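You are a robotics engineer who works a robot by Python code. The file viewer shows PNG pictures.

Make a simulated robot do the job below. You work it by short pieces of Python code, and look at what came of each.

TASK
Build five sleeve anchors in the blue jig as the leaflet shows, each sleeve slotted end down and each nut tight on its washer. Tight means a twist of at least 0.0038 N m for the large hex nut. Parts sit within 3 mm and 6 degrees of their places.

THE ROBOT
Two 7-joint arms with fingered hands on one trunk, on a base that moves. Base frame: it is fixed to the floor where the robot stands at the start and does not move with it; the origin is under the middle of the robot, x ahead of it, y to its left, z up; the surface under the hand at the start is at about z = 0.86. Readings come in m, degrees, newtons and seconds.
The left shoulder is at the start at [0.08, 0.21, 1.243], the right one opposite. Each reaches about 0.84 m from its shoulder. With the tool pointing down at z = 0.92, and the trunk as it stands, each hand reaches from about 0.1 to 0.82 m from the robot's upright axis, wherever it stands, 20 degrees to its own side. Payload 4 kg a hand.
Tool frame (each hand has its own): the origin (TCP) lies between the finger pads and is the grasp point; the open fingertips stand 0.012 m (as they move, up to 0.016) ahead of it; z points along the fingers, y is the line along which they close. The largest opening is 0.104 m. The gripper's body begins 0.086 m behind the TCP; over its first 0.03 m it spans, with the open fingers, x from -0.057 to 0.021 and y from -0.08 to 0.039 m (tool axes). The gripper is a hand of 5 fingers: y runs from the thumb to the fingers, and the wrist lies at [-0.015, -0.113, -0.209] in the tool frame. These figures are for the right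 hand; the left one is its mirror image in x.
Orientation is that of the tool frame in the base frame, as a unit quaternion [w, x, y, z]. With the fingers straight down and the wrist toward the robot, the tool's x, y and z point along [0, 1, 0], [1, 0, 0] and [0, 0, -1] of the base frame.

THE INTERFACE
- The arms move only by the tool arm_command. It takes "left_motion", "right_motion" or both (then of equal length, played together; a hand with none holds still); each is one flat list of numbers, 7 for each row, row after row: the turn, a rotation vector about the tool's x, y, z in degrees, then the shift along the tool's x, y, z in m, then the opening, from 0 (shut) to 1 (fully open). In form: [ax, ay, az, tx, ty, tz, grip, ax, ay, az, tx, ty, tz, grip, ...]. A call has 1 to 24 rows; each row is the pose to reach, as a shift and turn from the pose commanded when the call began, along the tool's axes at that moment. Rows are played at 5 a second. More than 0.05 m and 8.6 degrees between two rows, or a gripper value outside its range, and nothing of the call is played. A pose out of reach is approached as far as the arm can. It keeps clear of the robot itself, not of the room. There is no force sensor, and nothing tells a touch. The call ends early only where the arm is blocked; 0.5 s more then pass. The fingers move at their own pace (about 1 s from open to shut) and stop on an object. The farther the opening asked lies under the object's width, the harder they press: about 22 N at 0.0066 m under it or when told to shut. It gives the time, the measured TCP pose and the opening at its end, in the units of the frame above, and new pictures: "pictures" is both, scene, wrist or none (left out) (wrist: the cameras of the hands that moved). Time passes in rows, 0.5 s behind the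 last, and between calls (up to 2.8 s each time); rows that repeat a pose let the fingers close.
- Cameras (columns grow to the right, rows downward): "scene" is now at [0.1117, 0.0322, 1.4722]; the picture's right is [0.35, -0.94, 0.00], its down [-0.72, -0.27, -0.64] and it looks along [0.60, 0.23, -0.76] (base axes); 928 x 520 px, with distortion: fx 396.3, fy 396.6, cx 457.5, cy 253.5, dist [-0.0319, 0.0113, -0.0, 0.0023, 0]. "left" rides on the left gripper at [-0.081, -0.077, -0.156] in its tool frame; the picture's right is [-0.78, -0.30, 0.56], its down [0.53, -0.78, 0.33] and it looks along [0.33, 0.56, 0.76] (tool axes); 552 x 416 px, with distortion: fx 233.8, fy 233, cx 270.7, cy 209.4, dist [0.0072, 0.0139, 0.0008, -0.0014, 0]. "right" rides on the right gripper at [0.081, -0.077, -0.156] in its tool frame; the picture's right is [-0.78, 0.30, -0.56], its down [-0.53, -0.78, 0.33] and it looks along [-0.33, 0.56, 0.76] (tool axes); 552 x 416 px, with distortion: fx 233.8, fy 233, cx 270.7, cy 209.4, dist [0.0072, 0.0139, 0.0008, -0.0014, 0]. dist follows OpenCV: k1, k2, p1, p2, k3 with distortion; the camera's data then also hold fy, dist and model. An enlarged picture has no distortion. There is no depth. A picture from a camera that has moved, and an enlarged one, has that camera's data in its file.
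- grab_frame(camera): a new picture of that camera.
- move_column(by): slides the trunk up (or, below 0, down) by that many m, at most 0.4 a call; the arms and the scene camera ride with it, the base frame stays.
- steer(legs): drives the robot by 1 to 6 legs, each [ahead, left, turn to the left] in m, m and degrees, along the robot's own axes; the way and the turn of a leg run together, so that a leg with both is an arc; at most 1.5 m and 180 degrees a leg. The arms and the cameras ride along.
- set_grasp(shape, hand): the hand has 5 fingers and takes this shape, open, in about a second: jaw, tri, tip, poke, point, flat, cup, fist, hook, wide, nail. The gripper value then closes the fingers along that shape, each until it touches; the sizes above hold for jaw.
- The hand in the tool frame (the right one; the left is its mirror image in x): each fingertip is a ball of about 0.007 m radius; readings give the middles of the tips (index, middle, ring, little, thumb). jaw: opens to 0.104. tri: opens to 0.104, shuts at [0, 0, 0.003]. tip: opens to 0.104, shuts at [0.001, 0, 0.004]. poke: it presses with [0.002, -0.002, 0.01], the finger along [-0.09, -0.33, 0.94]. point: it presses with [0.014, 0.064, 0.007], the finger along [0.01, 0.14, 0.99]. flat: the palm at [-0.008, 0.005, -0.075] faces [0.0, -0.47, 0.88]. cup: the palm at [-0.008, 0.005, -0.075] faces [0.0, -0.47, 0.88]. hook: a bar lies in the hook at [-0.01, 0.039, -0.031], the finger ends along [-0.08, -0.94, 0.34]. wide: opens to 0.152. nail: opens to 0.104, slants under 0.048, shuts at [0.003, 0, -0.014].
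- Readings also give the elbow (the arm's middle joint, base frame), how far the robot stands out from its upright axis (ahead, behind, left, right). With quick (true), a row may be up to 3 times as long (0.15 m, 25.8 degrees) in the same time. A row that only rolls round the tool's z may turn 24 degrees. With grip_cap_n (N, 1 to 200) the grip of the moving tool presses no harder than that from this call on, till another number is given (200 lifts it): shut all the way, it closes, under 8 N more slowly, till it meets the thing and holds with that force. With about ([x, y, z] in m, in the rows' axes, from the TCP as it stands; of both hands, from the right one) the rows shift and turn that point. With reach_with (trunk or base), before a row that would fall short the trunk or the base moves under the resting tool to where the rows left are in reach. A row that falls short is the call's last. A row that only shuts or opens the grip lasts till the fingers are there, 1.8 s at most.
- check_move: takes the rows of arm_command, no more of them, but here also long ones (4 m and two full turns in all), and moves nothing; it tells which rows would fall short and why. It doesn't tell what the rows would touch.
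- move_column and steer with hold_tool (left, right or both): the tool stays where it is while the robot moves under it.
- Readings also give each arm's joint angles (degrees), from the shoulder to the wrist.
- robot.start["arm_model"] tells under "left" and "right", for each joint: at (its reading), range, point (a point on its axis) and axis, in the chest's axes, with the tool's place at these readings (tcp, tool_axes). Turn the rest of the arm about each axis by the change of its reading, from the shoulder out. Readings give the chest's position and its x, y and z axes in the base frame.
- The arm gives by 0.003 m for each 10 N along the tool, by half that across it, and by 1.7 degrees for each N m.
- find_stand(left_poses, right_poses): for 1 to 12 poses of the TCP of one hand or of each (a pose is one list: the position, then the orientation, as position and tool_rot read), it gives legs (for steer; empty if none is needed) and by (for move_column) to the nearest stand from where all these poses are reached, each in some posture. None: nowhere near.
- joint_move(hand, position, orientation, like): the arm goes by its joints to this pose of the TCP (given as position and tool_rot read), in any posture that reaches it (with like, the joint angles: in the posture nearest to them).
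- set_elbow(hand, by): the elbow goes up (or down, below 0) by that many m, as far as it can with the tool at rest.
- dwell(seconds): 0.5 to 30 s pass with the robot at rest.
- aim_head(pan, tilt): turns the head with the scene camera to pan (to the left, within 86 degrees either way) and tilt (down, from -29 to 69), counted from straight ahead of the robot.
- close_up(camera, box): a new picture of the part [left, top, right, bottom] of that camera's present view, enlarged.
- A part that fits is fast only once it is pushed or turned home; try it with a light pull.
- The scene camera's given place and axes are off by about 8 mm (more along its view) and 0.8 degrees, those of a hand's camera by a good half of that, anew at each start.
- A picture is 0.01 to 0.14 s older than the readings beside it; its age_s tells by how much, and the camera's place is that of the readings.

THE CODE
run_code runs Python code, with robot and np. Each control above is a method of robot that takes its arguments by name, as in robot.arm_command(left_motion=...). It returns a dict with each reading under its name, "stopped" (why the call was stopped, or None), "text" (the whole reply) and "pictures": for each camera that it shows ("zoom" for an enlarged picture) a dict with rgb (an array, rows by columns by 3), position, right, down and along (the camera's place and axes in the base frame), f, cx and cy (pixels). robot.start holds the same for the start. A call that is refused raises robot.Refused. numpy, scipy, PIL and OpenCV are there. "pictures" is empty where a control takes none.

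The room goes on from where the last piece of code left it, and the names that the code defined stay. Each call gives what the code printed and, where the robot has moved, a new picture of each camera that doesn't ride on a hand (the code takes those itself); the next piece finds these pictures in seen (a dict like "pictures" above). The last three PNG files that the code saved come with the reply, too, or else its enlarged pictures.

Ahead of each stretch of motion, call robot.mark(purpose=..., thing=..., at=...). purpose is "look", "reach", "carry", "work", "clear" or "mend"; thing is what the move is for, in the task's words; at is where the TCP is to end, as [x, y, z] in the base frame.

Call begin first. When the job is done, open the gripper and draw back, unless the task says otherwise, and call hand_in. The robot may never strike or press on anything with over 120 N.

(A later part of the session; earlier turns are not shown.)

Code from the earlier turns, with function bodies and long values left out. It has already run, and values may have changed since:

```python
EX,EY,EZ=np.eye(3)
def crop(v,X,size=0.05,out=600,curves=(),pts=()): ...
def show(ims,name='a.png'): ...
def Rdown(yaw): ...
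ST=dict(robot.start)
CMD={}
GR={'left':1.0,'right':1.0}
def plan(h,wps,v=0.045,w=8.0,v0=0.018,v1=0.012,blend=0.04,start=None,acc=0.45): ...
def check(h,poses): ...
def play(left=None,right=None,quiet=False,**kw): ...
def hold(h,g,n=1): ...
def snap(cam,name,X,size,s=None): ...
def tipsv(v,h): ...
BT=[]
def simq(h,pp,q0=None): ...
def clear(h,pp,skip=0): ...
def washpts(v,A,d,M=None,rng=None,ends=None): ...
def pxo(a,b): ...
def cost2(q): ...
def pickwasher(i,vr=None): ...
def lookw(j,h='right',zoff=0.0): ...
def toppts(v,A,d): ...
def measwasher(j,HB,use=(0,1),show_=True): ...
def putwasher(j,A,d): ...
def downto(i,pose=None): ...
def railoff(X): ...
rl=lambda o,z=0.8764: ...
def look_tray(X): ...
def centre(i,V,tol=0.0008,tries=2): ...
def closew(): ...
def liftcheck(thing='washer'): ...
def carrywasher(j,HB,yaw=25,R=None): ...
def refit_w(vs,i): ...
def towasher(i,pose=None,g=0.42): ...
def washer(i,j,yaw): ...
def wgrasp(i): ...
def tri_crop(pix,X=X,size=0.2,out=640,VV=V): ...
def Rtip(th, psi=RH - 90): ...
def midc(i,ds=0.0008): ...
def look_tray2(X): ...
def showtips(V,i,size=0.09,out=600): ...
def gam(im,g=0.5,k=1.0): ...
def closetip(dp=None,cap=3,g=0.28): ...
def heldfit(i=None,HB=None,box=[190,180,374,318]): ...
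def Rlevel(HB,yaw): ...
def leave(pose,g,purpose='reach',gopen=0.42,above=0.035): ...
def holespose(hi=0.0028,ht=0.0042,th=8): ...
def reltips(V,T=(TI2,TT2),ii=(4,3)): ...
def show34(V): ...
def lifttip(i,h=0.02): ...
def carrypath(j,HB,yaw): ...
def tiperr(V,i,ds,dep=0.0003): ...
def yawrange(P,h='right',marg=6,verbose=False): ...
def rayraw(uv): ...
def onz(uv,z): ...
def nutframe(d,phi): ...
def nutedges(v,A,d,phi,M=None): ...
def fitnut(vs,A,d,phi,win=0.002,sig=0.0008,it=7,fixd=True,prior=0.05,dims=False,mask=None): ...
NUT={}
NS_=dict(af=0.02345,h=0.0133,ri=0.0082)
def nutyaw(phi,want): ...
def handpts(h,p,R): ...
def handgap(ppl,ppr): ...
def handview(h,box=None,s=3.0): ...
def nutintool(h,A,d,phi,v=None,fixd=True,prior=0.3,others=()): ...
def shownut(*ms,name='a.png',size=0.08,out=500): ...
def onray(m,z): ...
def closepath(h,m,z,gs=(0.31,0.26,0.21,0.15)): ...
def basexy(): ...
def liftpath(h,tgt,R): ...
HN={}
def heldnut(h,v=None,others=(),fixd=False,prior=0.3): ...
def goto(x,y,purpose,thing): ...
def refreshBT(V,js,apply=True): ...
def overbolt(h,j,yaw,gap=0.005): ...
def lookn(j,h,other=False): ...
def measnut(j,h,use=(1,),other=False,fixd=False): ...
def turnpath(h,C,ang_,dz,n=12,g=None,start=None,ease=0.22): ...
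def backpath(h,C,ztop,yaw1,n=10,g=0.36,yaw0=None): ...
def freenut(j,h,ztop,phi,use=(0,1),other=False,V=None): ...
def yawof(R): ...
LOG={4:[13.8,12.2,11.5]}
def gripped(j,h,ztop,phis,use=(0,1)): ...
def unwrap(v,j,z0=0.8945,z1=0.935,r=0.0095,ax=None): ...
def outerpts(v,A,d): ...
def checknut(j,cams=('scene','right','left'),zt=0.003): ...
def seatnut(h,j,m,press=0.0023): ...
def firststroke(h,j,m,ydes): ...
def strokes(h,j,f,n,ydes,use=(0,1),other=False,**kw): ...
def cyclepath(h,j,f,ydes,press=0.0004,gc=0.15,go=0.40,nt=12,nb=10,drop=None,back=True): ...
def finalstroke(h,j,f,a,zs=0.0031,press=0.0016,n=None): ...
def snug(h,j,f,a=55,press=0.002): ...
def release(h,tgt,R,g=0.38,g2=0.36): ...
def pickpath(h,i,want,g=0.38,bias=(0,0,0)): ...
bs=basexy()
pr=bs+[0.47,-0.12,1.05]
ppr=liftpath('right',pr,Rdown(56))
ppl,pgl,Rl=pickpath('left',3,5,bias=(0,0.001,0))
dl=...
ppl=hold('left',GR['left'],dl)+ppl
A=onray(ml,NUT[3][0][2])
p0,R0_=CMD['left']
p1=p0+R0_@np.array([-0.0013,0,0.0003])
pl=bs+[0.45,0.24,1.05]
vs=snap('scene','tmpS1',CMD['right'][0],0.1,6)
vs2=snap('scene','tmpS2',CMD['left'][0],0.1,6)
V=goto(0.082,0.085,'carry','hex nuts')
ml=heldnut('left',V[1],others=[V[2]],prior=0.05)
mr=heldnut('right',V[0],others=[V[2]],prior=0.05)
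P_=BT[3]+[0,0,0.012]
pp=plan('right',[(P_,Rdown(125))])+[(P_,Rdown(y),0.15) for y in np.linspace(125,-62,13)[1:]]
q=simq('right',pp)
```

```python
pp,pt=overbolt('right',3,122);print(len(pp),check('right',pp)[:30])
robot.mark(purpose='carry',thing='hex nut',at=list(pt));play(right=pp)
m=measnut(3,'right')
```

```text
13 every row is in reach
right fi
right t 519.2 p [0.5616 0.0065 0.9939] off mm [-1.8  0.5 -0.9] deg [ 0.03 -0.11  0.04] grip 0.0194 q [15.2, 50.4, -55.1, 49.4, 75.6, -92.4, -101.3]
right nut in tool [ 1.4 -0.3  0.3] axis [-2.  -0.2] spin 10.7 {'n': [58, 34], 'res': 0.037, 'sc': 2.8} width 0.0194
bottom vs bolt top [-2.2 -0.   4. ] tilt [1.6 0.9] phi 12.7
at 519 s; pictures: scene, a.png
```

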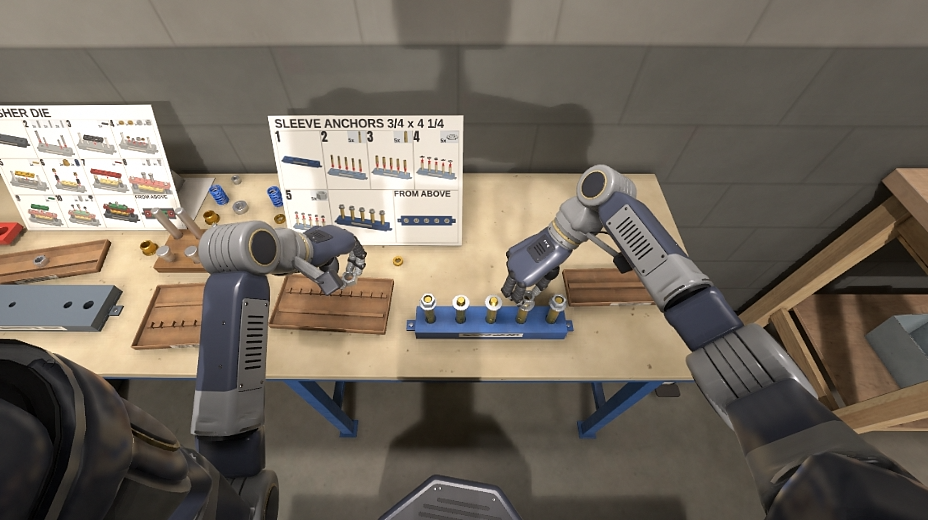

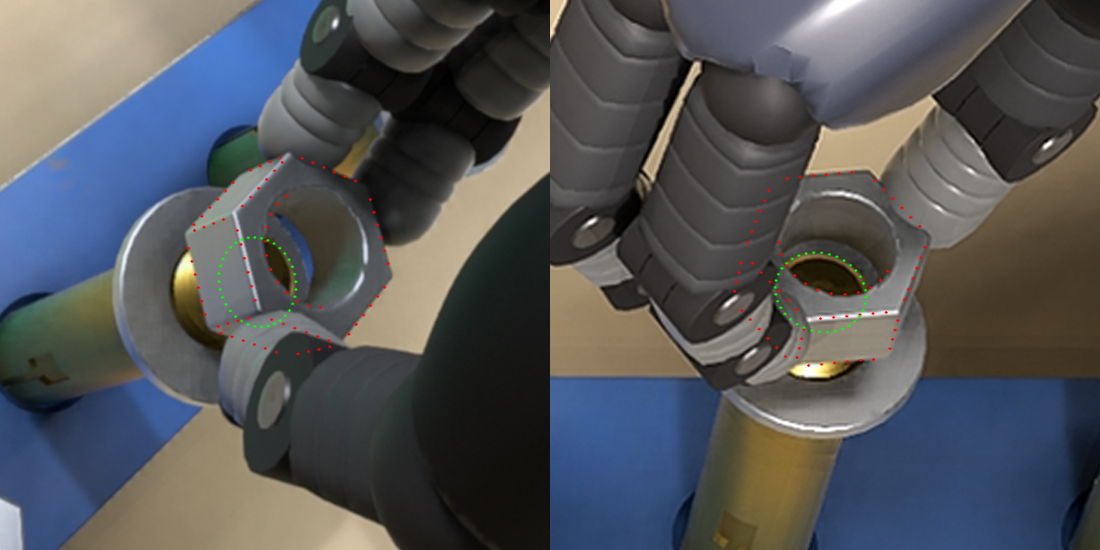

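```python
def seatnut(h,j,m,press=0.0021):
    HN[h]=(m['t'],m['R'].T@nutframe(m['d'],m['phi']));CMD[h]=(m['p'],CMD[h][1]);p0,R0_=CMD[h]
    e=m['A']-m['d']*NS_['h']-BT[j];p1=p0-e*[0.8,0.8,0]-[0,0,max(0.001,e[2]-0.003)];p2=p0-e*[0.85,0.85,1]-[0,0,press]
    robot.mark(purpose='carry',thing='hex nut',at=list(p2))
    play(**{h:plan(h,[(p1,R0_),(p2,R0_)],v=0.0025,v0=0.003,v1=0.002,blend=0.001)})
seatnut('right',3,m)
m=measnut(3,'right');print('tcp vs cmd',((m['p']-CMD['right'][0])*1000).round(1))
```

```text
right t 520.1 p [0.5639 0.0068 0.9883] off mm [0.6 0.6 1.1] deg [ 0.03 -0.11 -0.06] grip 0.0191 q [14.4, 50.7, -54.9, 47.5, 75.8, -91.7, -102.3]
right nut in tool [ 1.8 -0.2 -0.6] axis [-1.   0.6] spin 10.1 {'n': [57, 36], 'res': 0.033, 'sc': 2.9} width 0.0191
bottom vs bolt top [0.1 0.3 0.4] tilt [0.4 1. ] phi 12.1
tcp vs cmd [0.5 0.4 1.5]
at 520 s; pictures: scene, a.png
```

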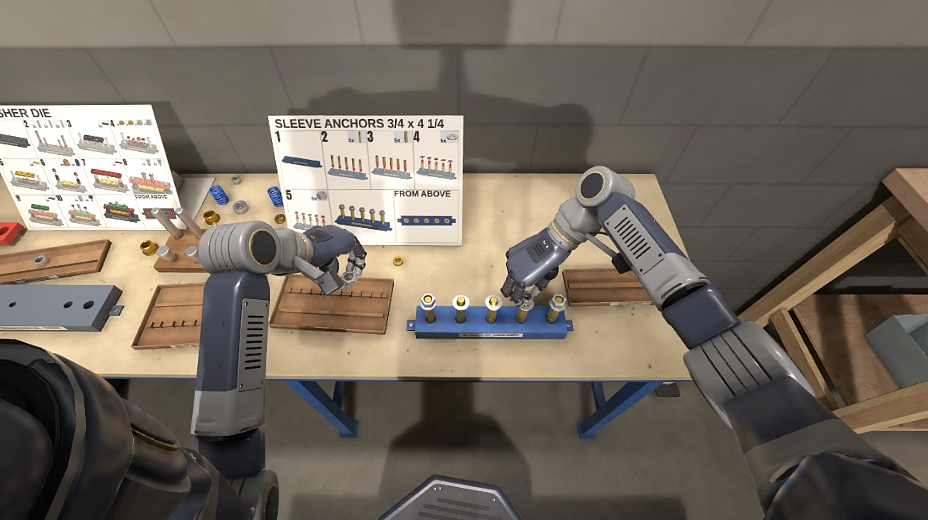

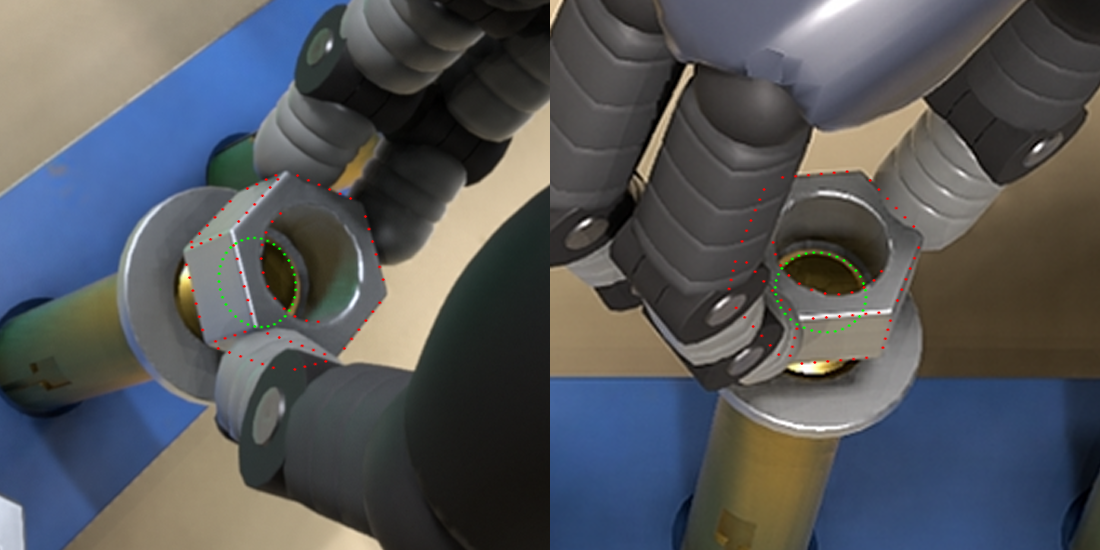

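```python
ph=firststroke('right',3,m,125)
f=freenut(3,'right',BT[3][2]+0.0125,ph);LOG[3]=[13.7,float(round((f['A'][2]-BT[3][2])*1000,1))]
assert LOG[3][-1]<13.1 and np.linalg.norm(f['A'][:2]-BT[3][:2])<0.002
def freenut(j,h,ztop,phi,use=(0,1),other=False,V=None,c0=None):
    V=V or lookn(j,h,other);c0=BT[j][:2] if c0 is None else c0
    bb=max([fitnut([V[i] for i in use],np.r_[c0,ztop+dz],EZ,phi+dp,win=0.002,sig=0.0008,fixd=True,prior=0.05) for dz in(-0.001,0.001) for dp in(-24,-12,0,12,24)],key=lambda x:x[3]['sc'])
    A,d,ph,inf=fitnut([V[i] for i in use],*bb[:3],win=0.0015,sig=0.0004,fixd=len(use)<2,prior=0.05)
    _,p,R=tipsv(V[0],h)
    print('nut top vs bolt top',((A-BT[j])*1000).round(1),'tilt',np.degrees(d[:2]).round(1),'phi',round(ph%60,1),inf,'in tool',(R.T@(A-p)*1000).round(1),'tcp-cmd',((p-CMD[h][0])*1000).round(1))
    show([crop(v,BT[j]+[0,0,0.003],0.08,550,[nutedges(v,A,d,ph)[0]]) for v in V]);return dict(A=A,d=d,phi=ph,p=p,R=R,V=V)
f=strokes('right',3,f,3,125,go=0.38)
```

```text
right t 526.1 p [0.5633 0.0046 0.9872] off mm [0.6 0.3 0.7] deg [-0.04 -0.25  0.07] grip 0.0396 q [14.0, 51.4, -55.9, 46.3, 76.3, -92.6, -105.2]
nut top vs bolt top [-0.5 -0.3 12.5] tilt [0.1 1.1] phi 23.5 {'n': [76, 52], 'res': 0.024, 'sc': 3.63} in tool [ 1.   0.4 -2.1] tcp-cmd [ 0.1  0.7 -0.4]
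yaw 125.0 [14.4, 52.0, -58.0, 45.8, 78.4, -91.8, -105.3] nut top vs bolt top [-0.2 -0.2 11.1] tilt [0.4 0.9] phi 18.9 {'n': [73, 48], 'res': 0.024, 'sc': 3.46} in tool [ 0.8  0.6 -1.5] tcp-cmd [0.8 0.7 0. ]
yaw 125.0 [14.5, 52.2, -58.6, 45.5, 79.0, -91.6, -105.6] nut top vs bolt top [-0.5 -0.2 10.3] tilt [-0.1  0.8] phi 26.1 {'n': [73, 46], 'res': 0.024, 'sc': 3.47} in tool [ 0.4  1.2 -2.2] tcp-cmd [ 0.3 -0.1 -0.1]
yaw 125.0 [14.9, 52.9, -60.7, 45.4, 80.8, -90.9, -105.6] nut top vs bolt top [-0.3 -0.1  9. ] tilt [0.  0.9] phi 25.4 {'n': [73, 46], 'res': 0.03, 'sc': 3.31} in tool [ 0.3  1.1 -1.4] tcp-cmd [ 0.6 -0.   0.2]
[13.7, 12.5, 11.1, 10.3, 9.0]
at 547 s; pictures: scene, a.png
```

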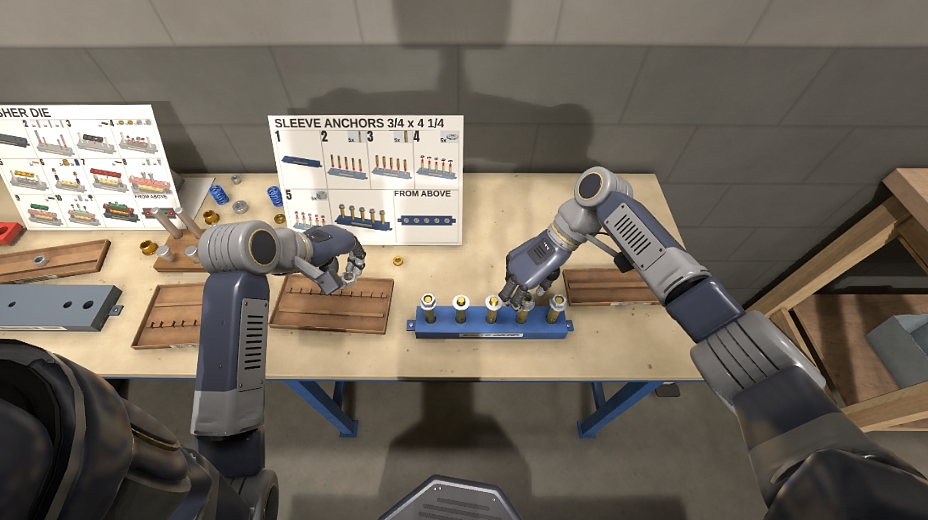

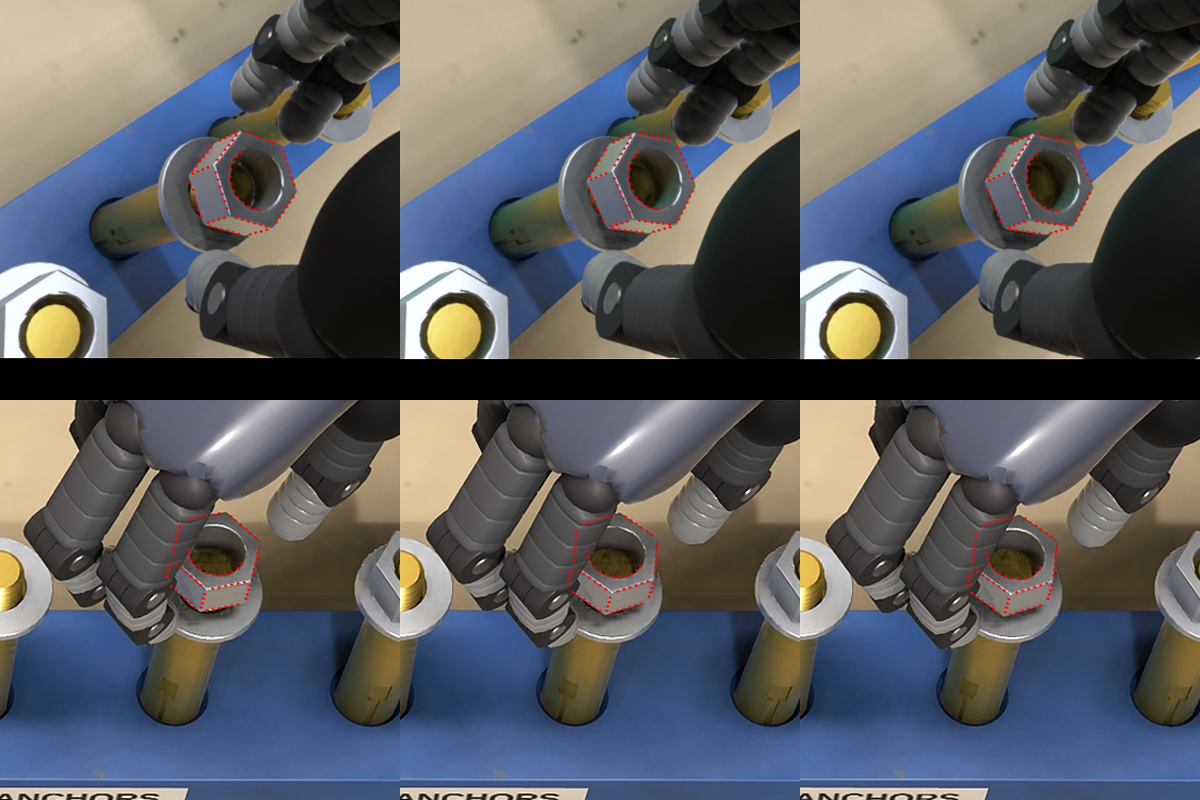

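```python
f=strokes('right',3,f,5,125,go=0.38)
```

```text
yaw 125.0 [15.0, 52.9, -61.5, 45.3, 81.3, -90.4, -105.8] nut top vs bolt top [-0.3 -0.   7.9] tilt [0.2 1. ] phi 21.9 {'n': [73, 43], 'res': 0.029, 'sc': 3.26} in tool [-0.1  0.3 -1.5] tcp-cmd [-0.3  0.4  0.2]
yaw 125.0 [15.1, 53.9, -63.9, 44.6, 83.7, -89.5, -105.9] nut top vs bolt top [-0.4 -0.1  6.8] tilt [-0.2  0.6] phi 30.4 {'n': [73, 54], 'res': 0.026, 'sc': 3.15} in tool [ 0.9  0.5 -1.4] tcp-cmd [0.4 0.7 0.3]
yaw 125.0 [15.6, 54.4, -65.9, 44.7, 85.1, -88.6, -105.9] nut top vs bolt top [-0.5 -0.2  5.7] tilt [-0.2  0.6] phi 32.4 {'n': [79, 47], 'res': 0.024, 'sc': 3.15} in tool [ 0.7  0.8 -2. ] tcp-cmd [ 0.4  0.4 -0.2]
yaw 125.0 [15.8, 54.7, -67.1, 44.6, 86.2, -88.0, -105.8] nut top vs bolt top [-0.5  0.3  4.6] tilt [0.1 0.6] phi 27.8 {'n': [73, 38], 'res': 0.016, 'sc': 3.06} in tool [-0.3  1.2 -2.1] tcp-cmd [ 0.1 -0.  -0.4]
yaw 125.0 [15.5, 54.6, -66.8, 44.0, 86.2, -87.9, -106.1] nut top vs bolt top [-0.4  0.5  3.5] tilt [-0.2  0.4] phi 21.7 {'n': [71, 44], 'res': 0.028, 'sc': 2.99} in tool [ 0.9  1.4 -2.1] tcp-cmd [ 1.2  0.2 -0.3]
[13.7, 12.5, 11.1, 10.3, 9.0, 7.9, 6.8, 5.7, 4.6, 3.5]
at 581 s; pictures: scene, a.png
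```

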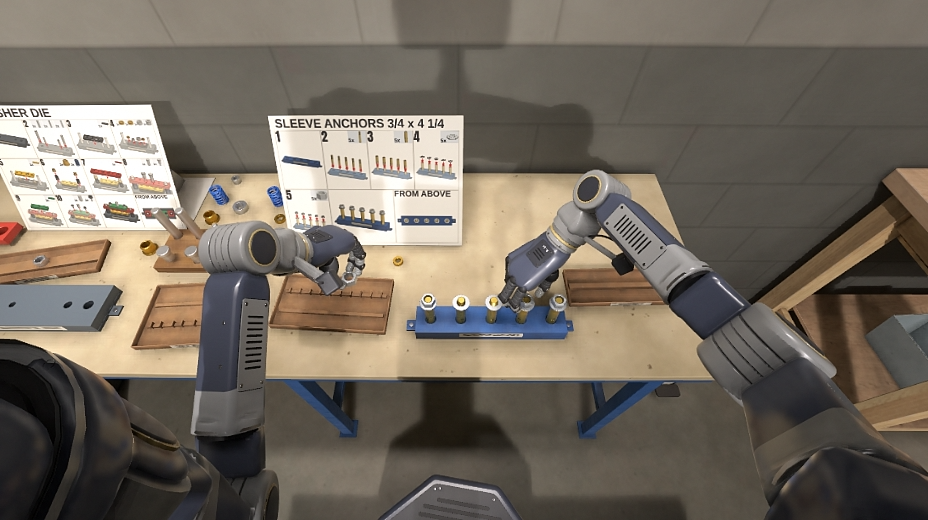

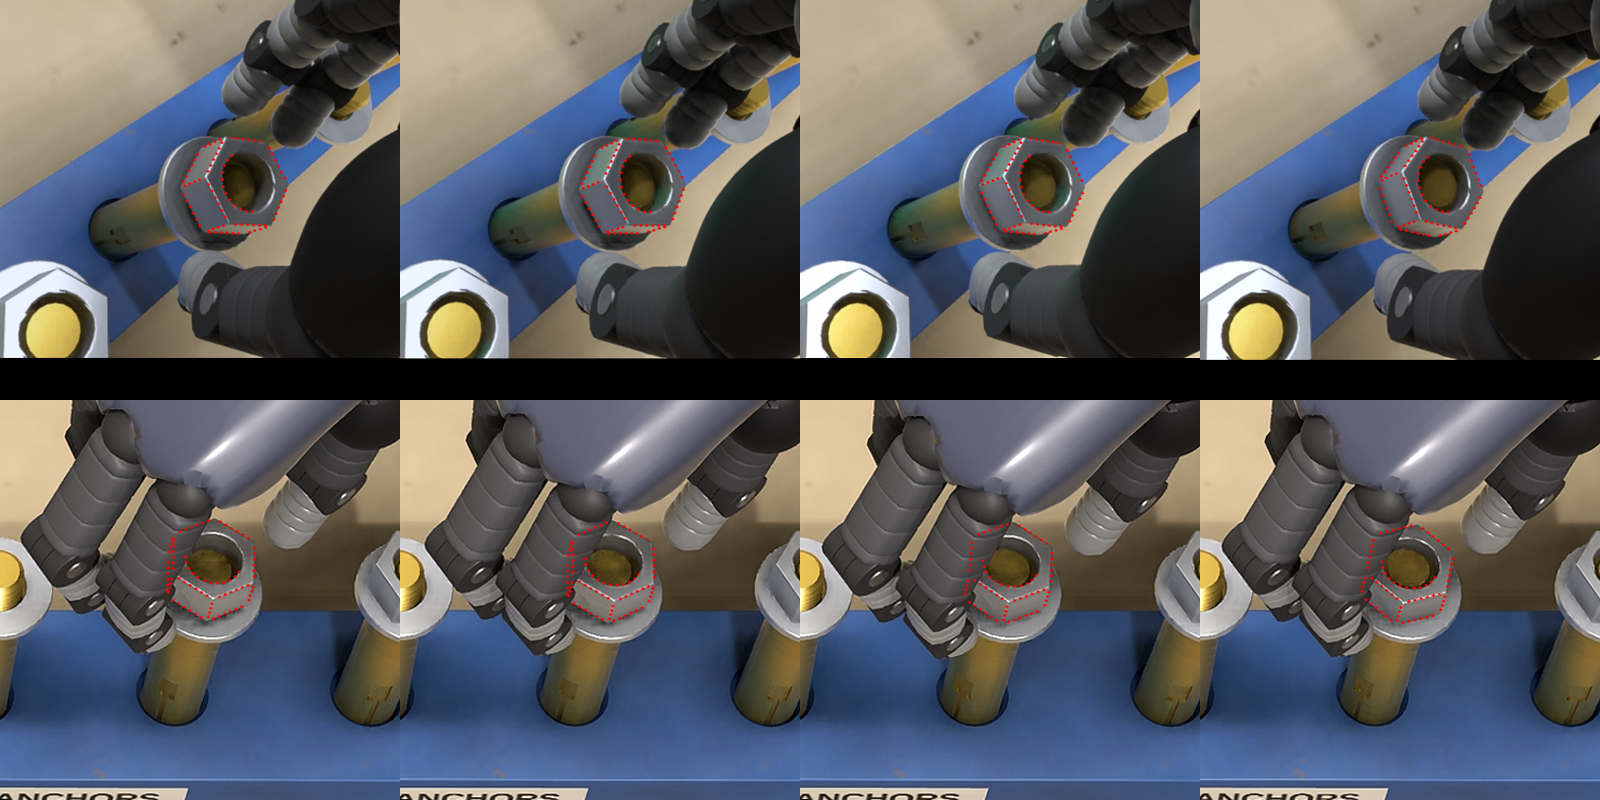

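```python
f0=f;finalstroke('right',3,f,150,press=0.002)
V=lookn(3,'right');ax=f['A'][:2]
print('tcp z',(tipsv(V[0],'right')[1][2]-BT[3][2])*1000,(CMD['right'][0][2]-BT[3][2])*1000)
show([[unwrap(f0['V'][0],3,ax=ax),unwrap(f0['V'][1],3,ax=ax)],[unwrap(V[0],3,ax=ax),unwrap(V[1],3,ax=ax)]],'b.png')
show([crop(v,BT[3]-[0,0,0.02],0.12,550) for v in V])
```

```text
right t 584.4 p [0.5617 0.0043 0.9778] off mm [ 0.6 -1.5  1.8] deg [-0.07 -0.32 -0.33] grip 0.0203 q [15.4, 22.6, -61.1, 86.1, -15.0, -83.7, 69.6]
tcp z 1.5834985342451091 0.33832312429449285
at 584 s; pictures: scene, b.png, a.png
```

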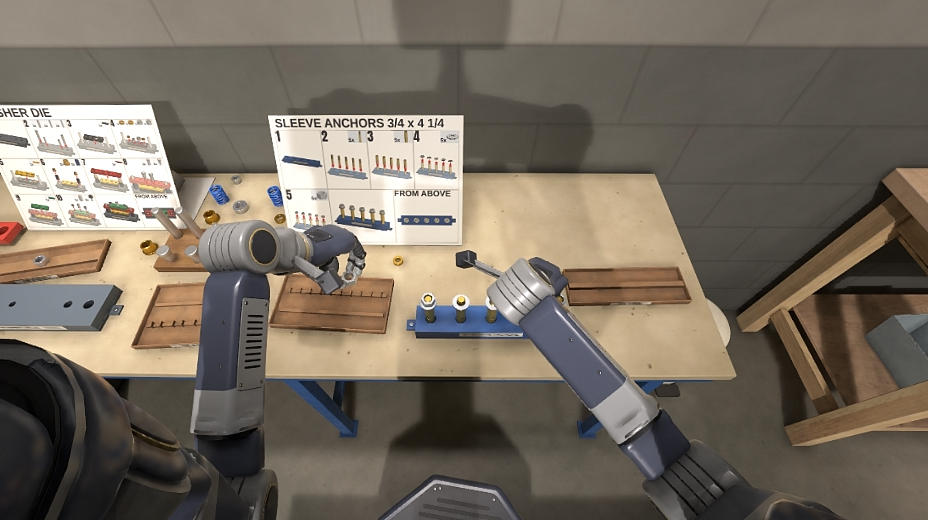

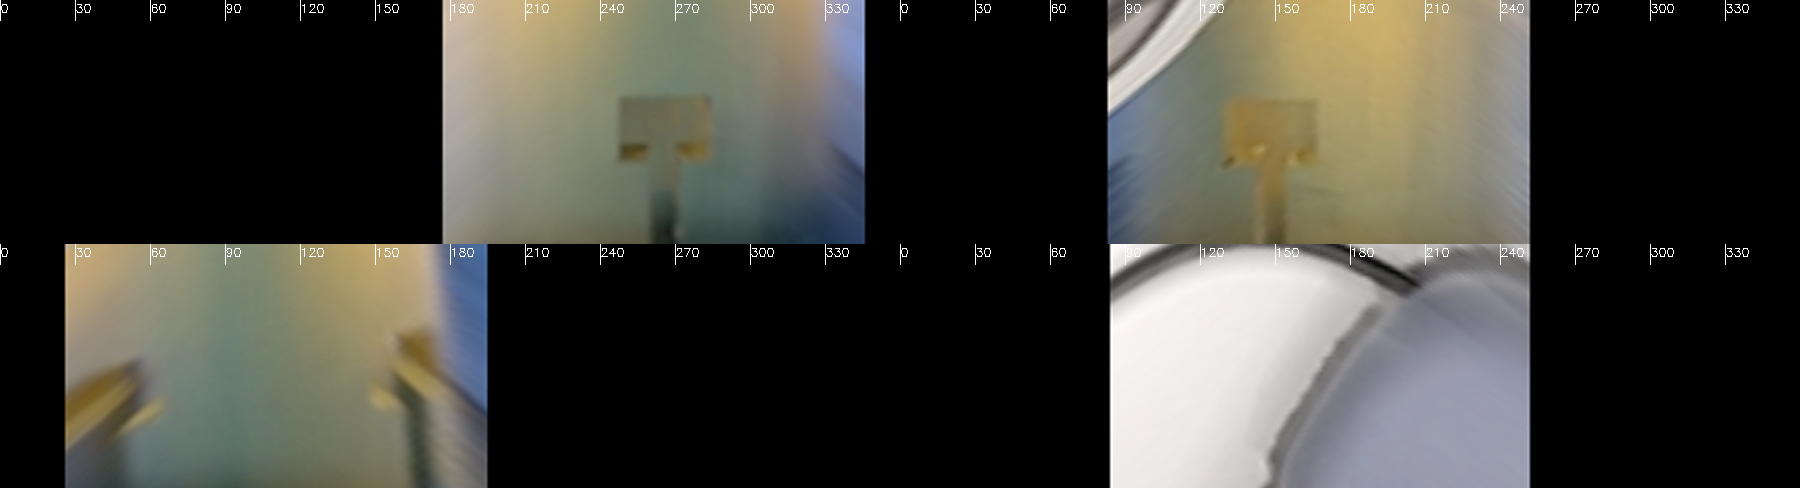

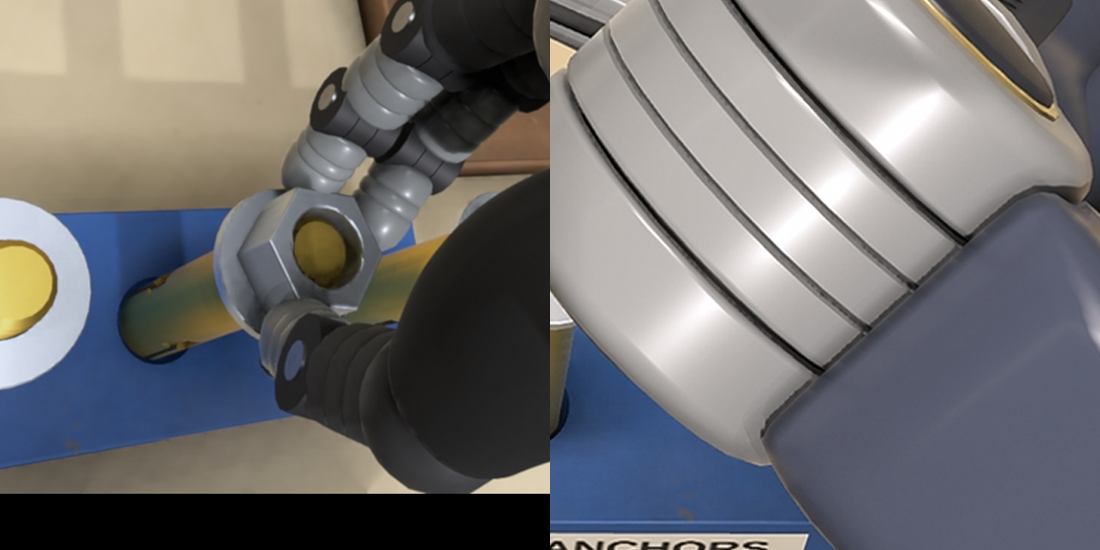

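```python
ml=heldnut('left');HN['left']=(ml['t'],ml['R'].T@nutframe(ml['d'],ml['phi']))
P_=BT[1]+[0,0,0.012];pq=plan('left',[(P_,Rdown(50))])+[(P_,Rdown(y),0.15) for y in np.linspace(50,-137,13)[1:]]
q=simq('left',pq);print(q[-13].round(),q[-1].round(),check('left',pq)[:30])
pr=np.array([0.55,-0.13,1.045]);a,ppr=release('right',pr,Rdown(55))
ppl,pt=overbolt('left',1,50)
for dl in range(0,12):
    if handgap(hold('left',GR['left'],dl)+ppl,ppr)>0.05: break
ppl=hold('left',GR['left'],dl)+ppl;print(dl,len(ppl),len(ppr),handgap(ppl,ppr),handgap(pq[-13:],ppr[-1:]),clear('left',ppl[:-4]))
robot.mark(purpose='clear',thing='hex nut',at=list(pr));play(right=a,quiet=True)
robot.mark(purpose='carry',thing='hex nut',at=list(pt));play(left=ppl,right=ppr,grip_cap_n=6)
V3,A,d,ph=checknut(3,('scene','right'));show([crop(v,BT[3]-[0,0,0.02],0.12,500,[nutedges(v,A,d,ph)[0]]) for v in V3],'b.png')
m=measnut(1,'left',use=(2,),other=True)
```

```text
left nut in tool [-2.6  2.  -1.6] axis [-1.2  2.3] spin -7.5 {'n': [70], 'res': 0.038, 'sc': 3.37} width 0.0204
[  -1.   31.  -56.   77.  -11. -105.  100.] [  15.   59.  -79.   47.   96.  -87. -108.] left hand would fall short: ro
1 14 12 0.071 0.074 {'bolts': 0.022, 'leaf': 0.24, 'table': 0.177}
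left t 589.9 p [0.5449 0.1274 0.9924] off mm [ 1.  -0.7  0.1] deg [ 0.22 -0.08 -0.35] grip 0.0185 q [-2.0, 30.7, -54.6, 78.3, -12.2, -105.5, 99.6]
right t 589.9 p [ 0.5497 -0.1301  1.0447] off mm [-0.3 -0.1 -0.3] deg [ 0.22 -0.07 -0.03] grip 0.0398 q [58.3, 33.9, -61.7, 90.1, 58.4, -80.3, -47.9]
3 nut top vs bolt top [-1.5  0.   3.6] tilt [-0.3 -0.1] phi 58.1 {'n': [14, 61], 'res': 0.018, 'sc': 1.65}
left nut in tool [-2.3  1.5 -0.8] axis [1.1 1.4] spin -8.6 {'n': [72, 35], 'res': 0.03, 'sc': 2.79} width 0.0185
bottom vs bolt top [ 0.4 -2.1  3.8] tilt [0.  1.5] phi 41.1
at 590 s; pictures: scene, b.png, a.png
```

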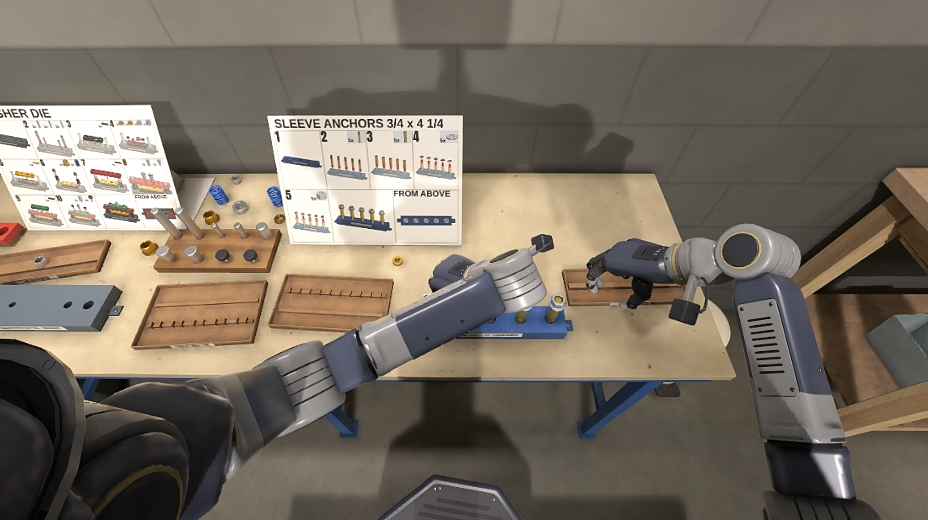

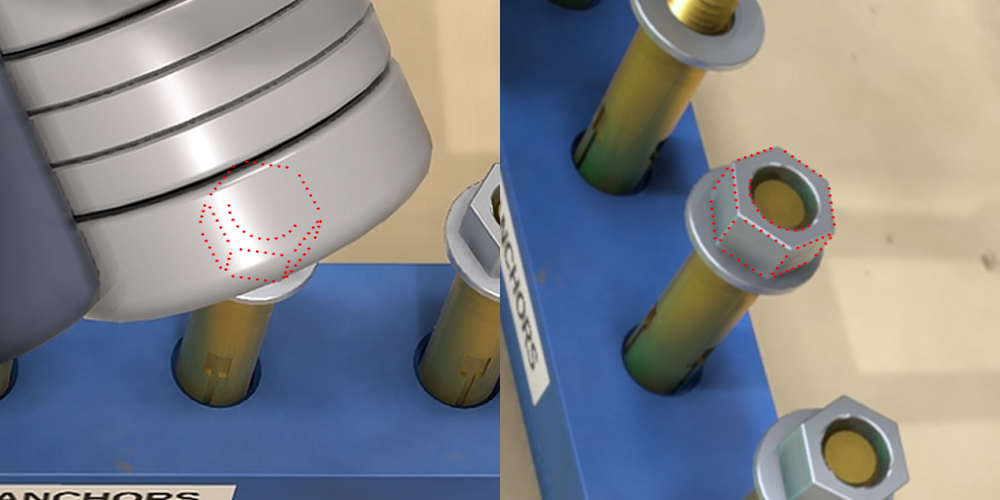

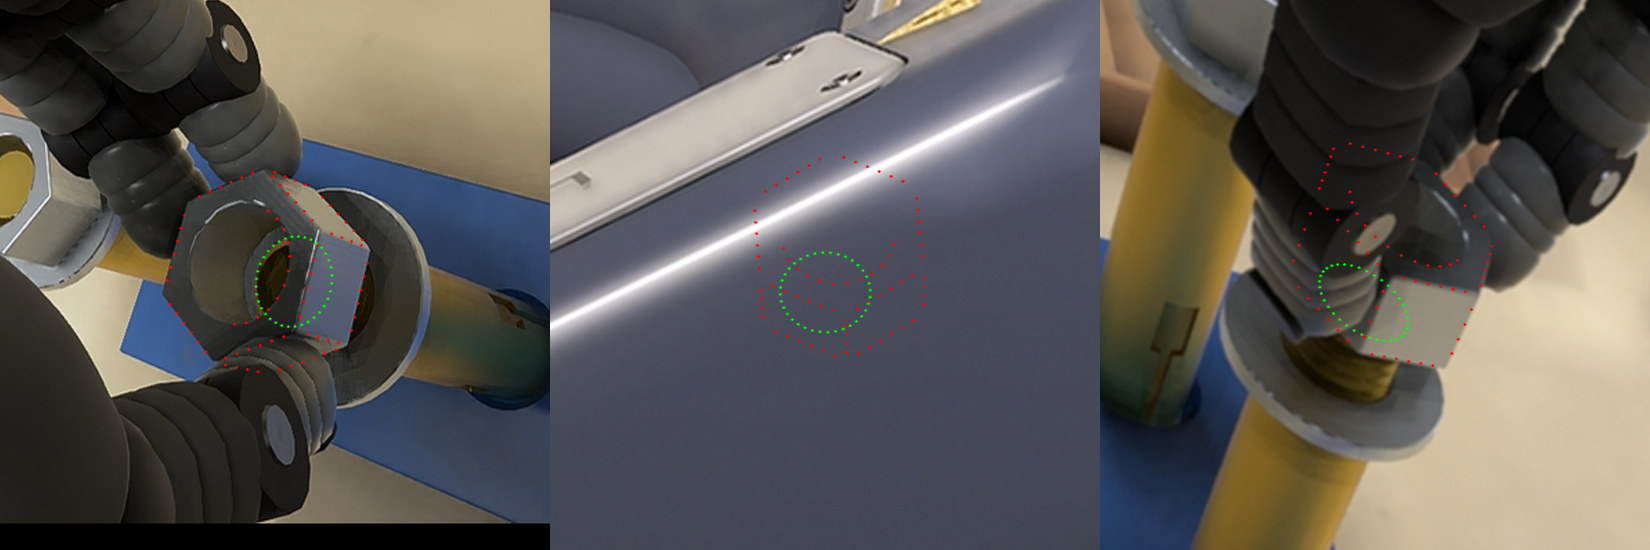

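```python
pq=turnpath('left',BT[1],-187,0,13);txt=check('left',pq);print(txt[:300]);assert txt.startswith('every')
seatnut('left',1,m)
m=measnut(1,'left',use=(2,),other=True);print('tcp vs cmd',((m['p']-CMD['left'][0])*1000).round(1))
```

```text
every row is in reach
left fingertips at the last pose, as now bent (base frame): [[0.533, 0.122, 0.989], [0.546, 0.11, 0.989], [0.572, 0.111, 1.058], [0.581, 0.103, 1.063], [0.563, 0.137, 0.99]]
left t 590.9 p [0.5451 0.1281 0.9865] off mm [ 0.5 -0.2  0.4] deg [ 0.32 -0.12 -0.35] grip 0.0196 q [-1.6, 30.1, -54.7, 78.1, -12.7, -104.7, 99.6]
left nut in tool [-1.8  1.5 -1. ] axis [ 0.5 -0.5] spin -8.8 {'n': [72, 16], 'res': 0.039, 'sc': 2.39} width 0.0196
bottom vs bolt top [-0.5  0.5  0.1] tilt [-0.8 -0.3] phi 40.9
tcp vs cmd [-0.3  0.2  1.9]
at 591 s; pictures: scene, a.png
```

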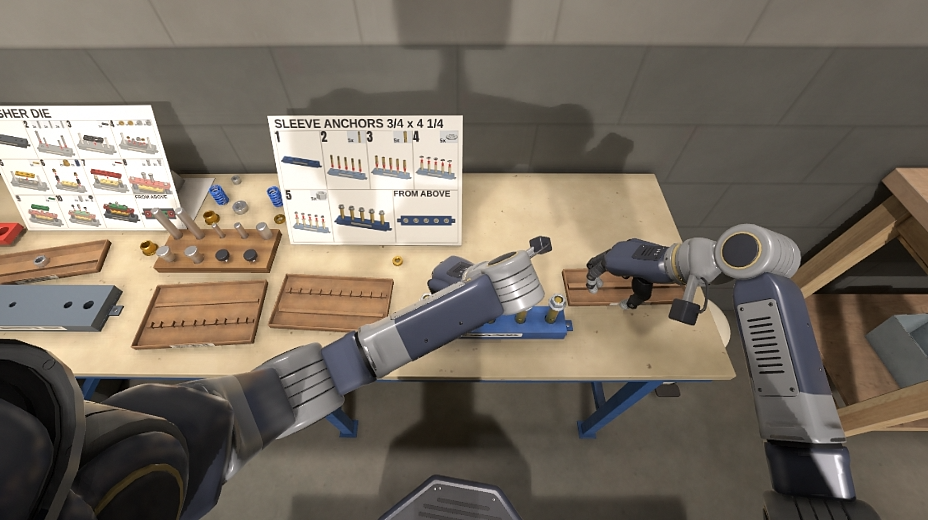

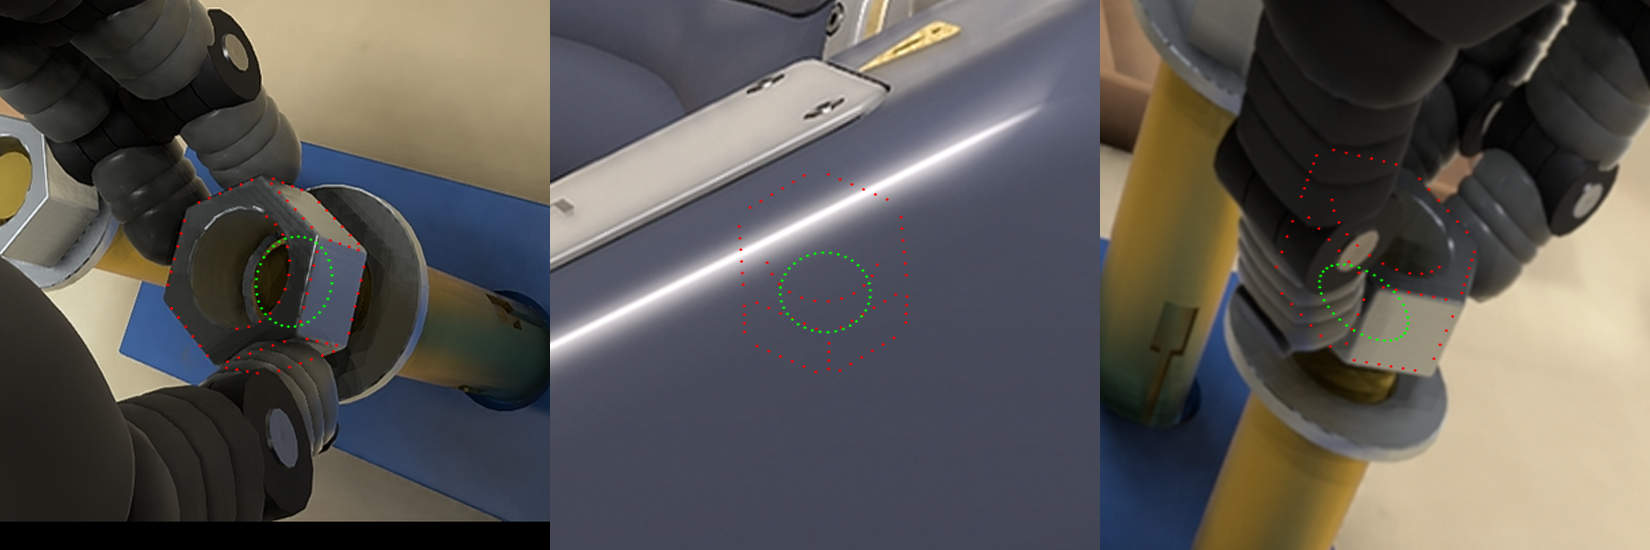

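```python
def firststroke(h,j,m,ydes):
    robot.mark(purpose='work',thing='hex nut',at=list(BT[j]+[0,0,0.01]))
    y=yawof(CMD[h][1]);a=183+(y-ydes)
    pp=turnpath(h,BT[j],-a,-0.0008,13)
    keep=CMD[h];CMD[h]=pp[-1][:2];pp+=backpath(h,BT[j],BT[j][2]+0.0125,ydes,10,0.38,y-a);CMD[h]=keep
    play(**{h:pp});return m['phi']-a+180
ph=firststroke('left',1,m,46)
f=freenut(1,'left',BT[1][2]+0.0125,ph,use=(0,2),other=True);LOG[1]=[13.7,float(round((f['A'][2]-BT[1][2])*1000,1))]
assert LOG[1][-1]<13.1 and np.linalg.norm(f['A'][:2]-BT[1][:2])<0.002
f=strokes('left',1,f,3,46,use=(0,2),other=True,go=0.38)
```

```text
left t 597.0 p [0.5467 0.1272 0.9877] off mm [ 0.  -0.2  1.2] deg [-0.04 -0.11  0.2 ] grip 0.0392 q [0.0, 29.2, -55.5, 79.6, -13.2, -102.7, 96.3]
nut top vs bolt top [-0.6 -0.1 12.4] tilt [-0.4  0.7] phi 26.8 {'n': [77, 43], 'res': 0.033, 'sc': 3.24} in tool [ 0.4  1.1 -0.5] tcp-cmd [-0.5 -0.6  1.1]
yaw 46.0 [1.0, 29.2, -57.0, 79.8, -12.8, -102.4, 96.8] nut top vs bolt top [-0.8  0.3 11. ] tilt [-0.2 -0. ] phi 6.5 {'n': [70, 48], 'res': 0.039, 'sc': 3.09} in tool [-0.5  0.7  0.6] tcp-cmd [-0.4  0.8  2. ]
yaw 46.0 [0.7, 29.5, -57.0, 79.2, -12.8, -102.4, 97.3] nut top vs bolt top [-0.7  0.1  9.9] tilt [-0.1  0.1] phi 0.6 {'n': [68, 50], 'res': 0.033, 'sc': 3.3} in tool [-0.3  0.2 -0.3] tcp-cmd [0.3 0.4 1.5]
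yaw 46.0 [1.2, 29.4, -57.7, 79.3, -12.6, -102.0, 97.3] nut top vs bolt top [-0.9  0.2  8.8] tilt [ 0.1 -0.2] phi 58.5 {'n': [68, 44], 'res': 0.043, 'sc': 3.08} in tool [-0.4  0.6 -0.1] tcp-cmd [-0.3  0.6  1.6]
[13.7, 12.4, 11.0, 9.9, 8.8]
at 618 s; pictures: scene, a.png
```

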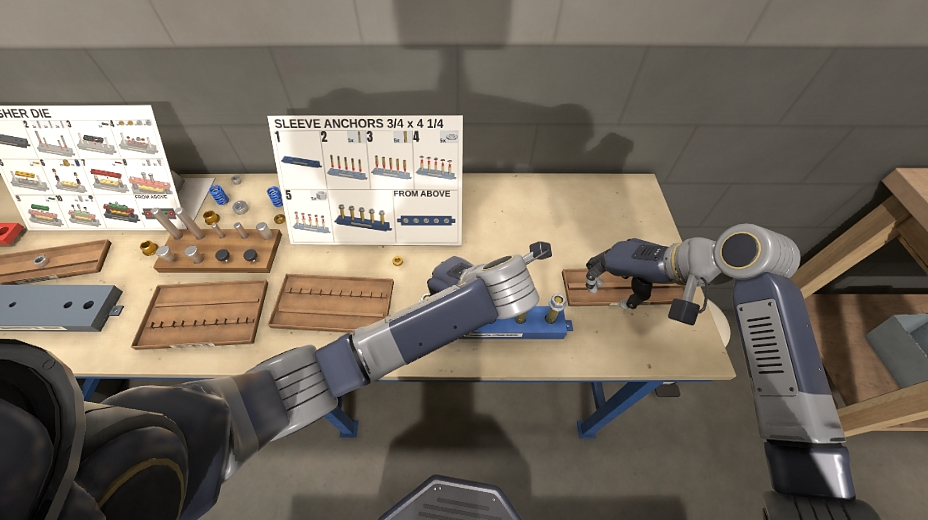

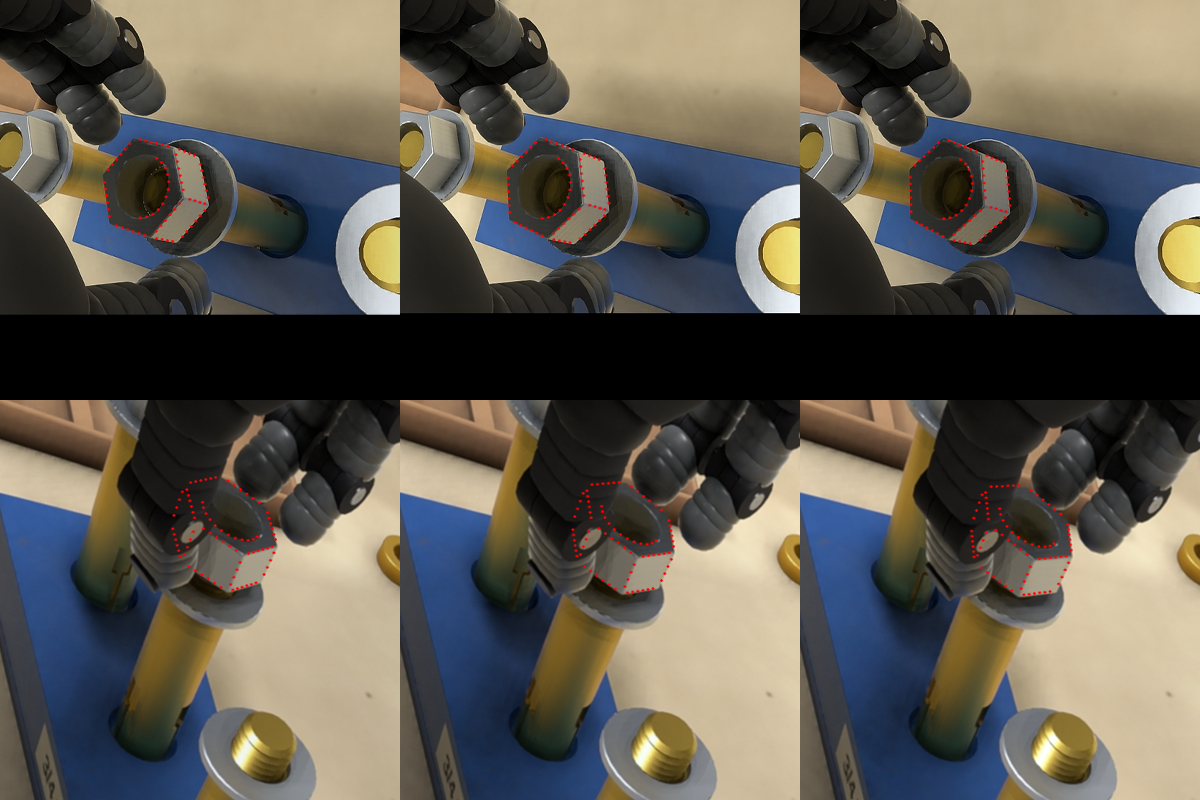

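```python
CMD['left']=(CMD['left'][0]+[0,0,0.001],CMD['left'][1])
f=strokes('left',1,f,5,46,use=(0,2),other=True,go=0.38)
```

```text
yaw 46.0 [1.0, 29.2, -57.5, 79.0, -12.7, -101.8, 97.6] nut top vs bolt top [-0.9 -0.2  7.8] tilt [-0.2  0. ] phi 56.2 {'n': [68, 48], 'res': 0.027, 'sc': 3.33} in tool [-1.1  0.4 -1.9] tcp-cmd [-0.5  0.6  0. ]
yaw 46.0 [1.5, 29.7, -58.8, 78.6, -11.9, -101.9, 97.9] nut top vs bolt top [-1.  -0.2  6.7] tilt [-0.2  0.1] phi 56.1 {'n': [68, 52], 'res': 0.027, 'sc': 3.46} in tool [-0.9  0.6 -2.8] tcp-cmd [-0.6  0.7 -1.1]
yaw 46.0 [1.0, 29.4, -57.8, 78.3, -12.4, -101.5, 97.9] nut top vs bolt top [-0.9  0.4  5.4] tilt [ 0.1 -0.1] phi 56.5 {'n': [68, 45], 'res': 0.04, 'sc': 3.05} in tool [ 0.4  1.1 -1.5] tcp-cmd [0.1 0.1 0. ]
yaw 46.0 [1.3, 29.8, -58.8, 78.2, -11.6, -101.8, 98.4] nut top vs bolt top [-1.   0.2  4.4] tilt [ 0. -0.] phi 55.4 {'n': [68, 47], 'res': 0.035, 'sc': 3.04} in tool [-0.   1.7 -1.9] tcp-cmd [-0.8 -0.8  0. ]
yaw 46.0 [2.0, 29.8, -59.4, 78.3, -11.3, -101.3, 98.6] nut top vs bolt top [-0.9  0.8  3.4] tilt [-0.1  0. ] phi 0.8 {'n': [68, 47], 'res': 0.023, 'sc': 3.04} in tool [-0.5  1.6 -2.7] tcp-cmd [-0.8  0.4 -0.8]
[13.7, 12.4, 11.0, 9.9, 8.8, 7.8, 6.7, 5.4, 4.4, 3.4]
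at 653 s; pictures: scene, a.png
```

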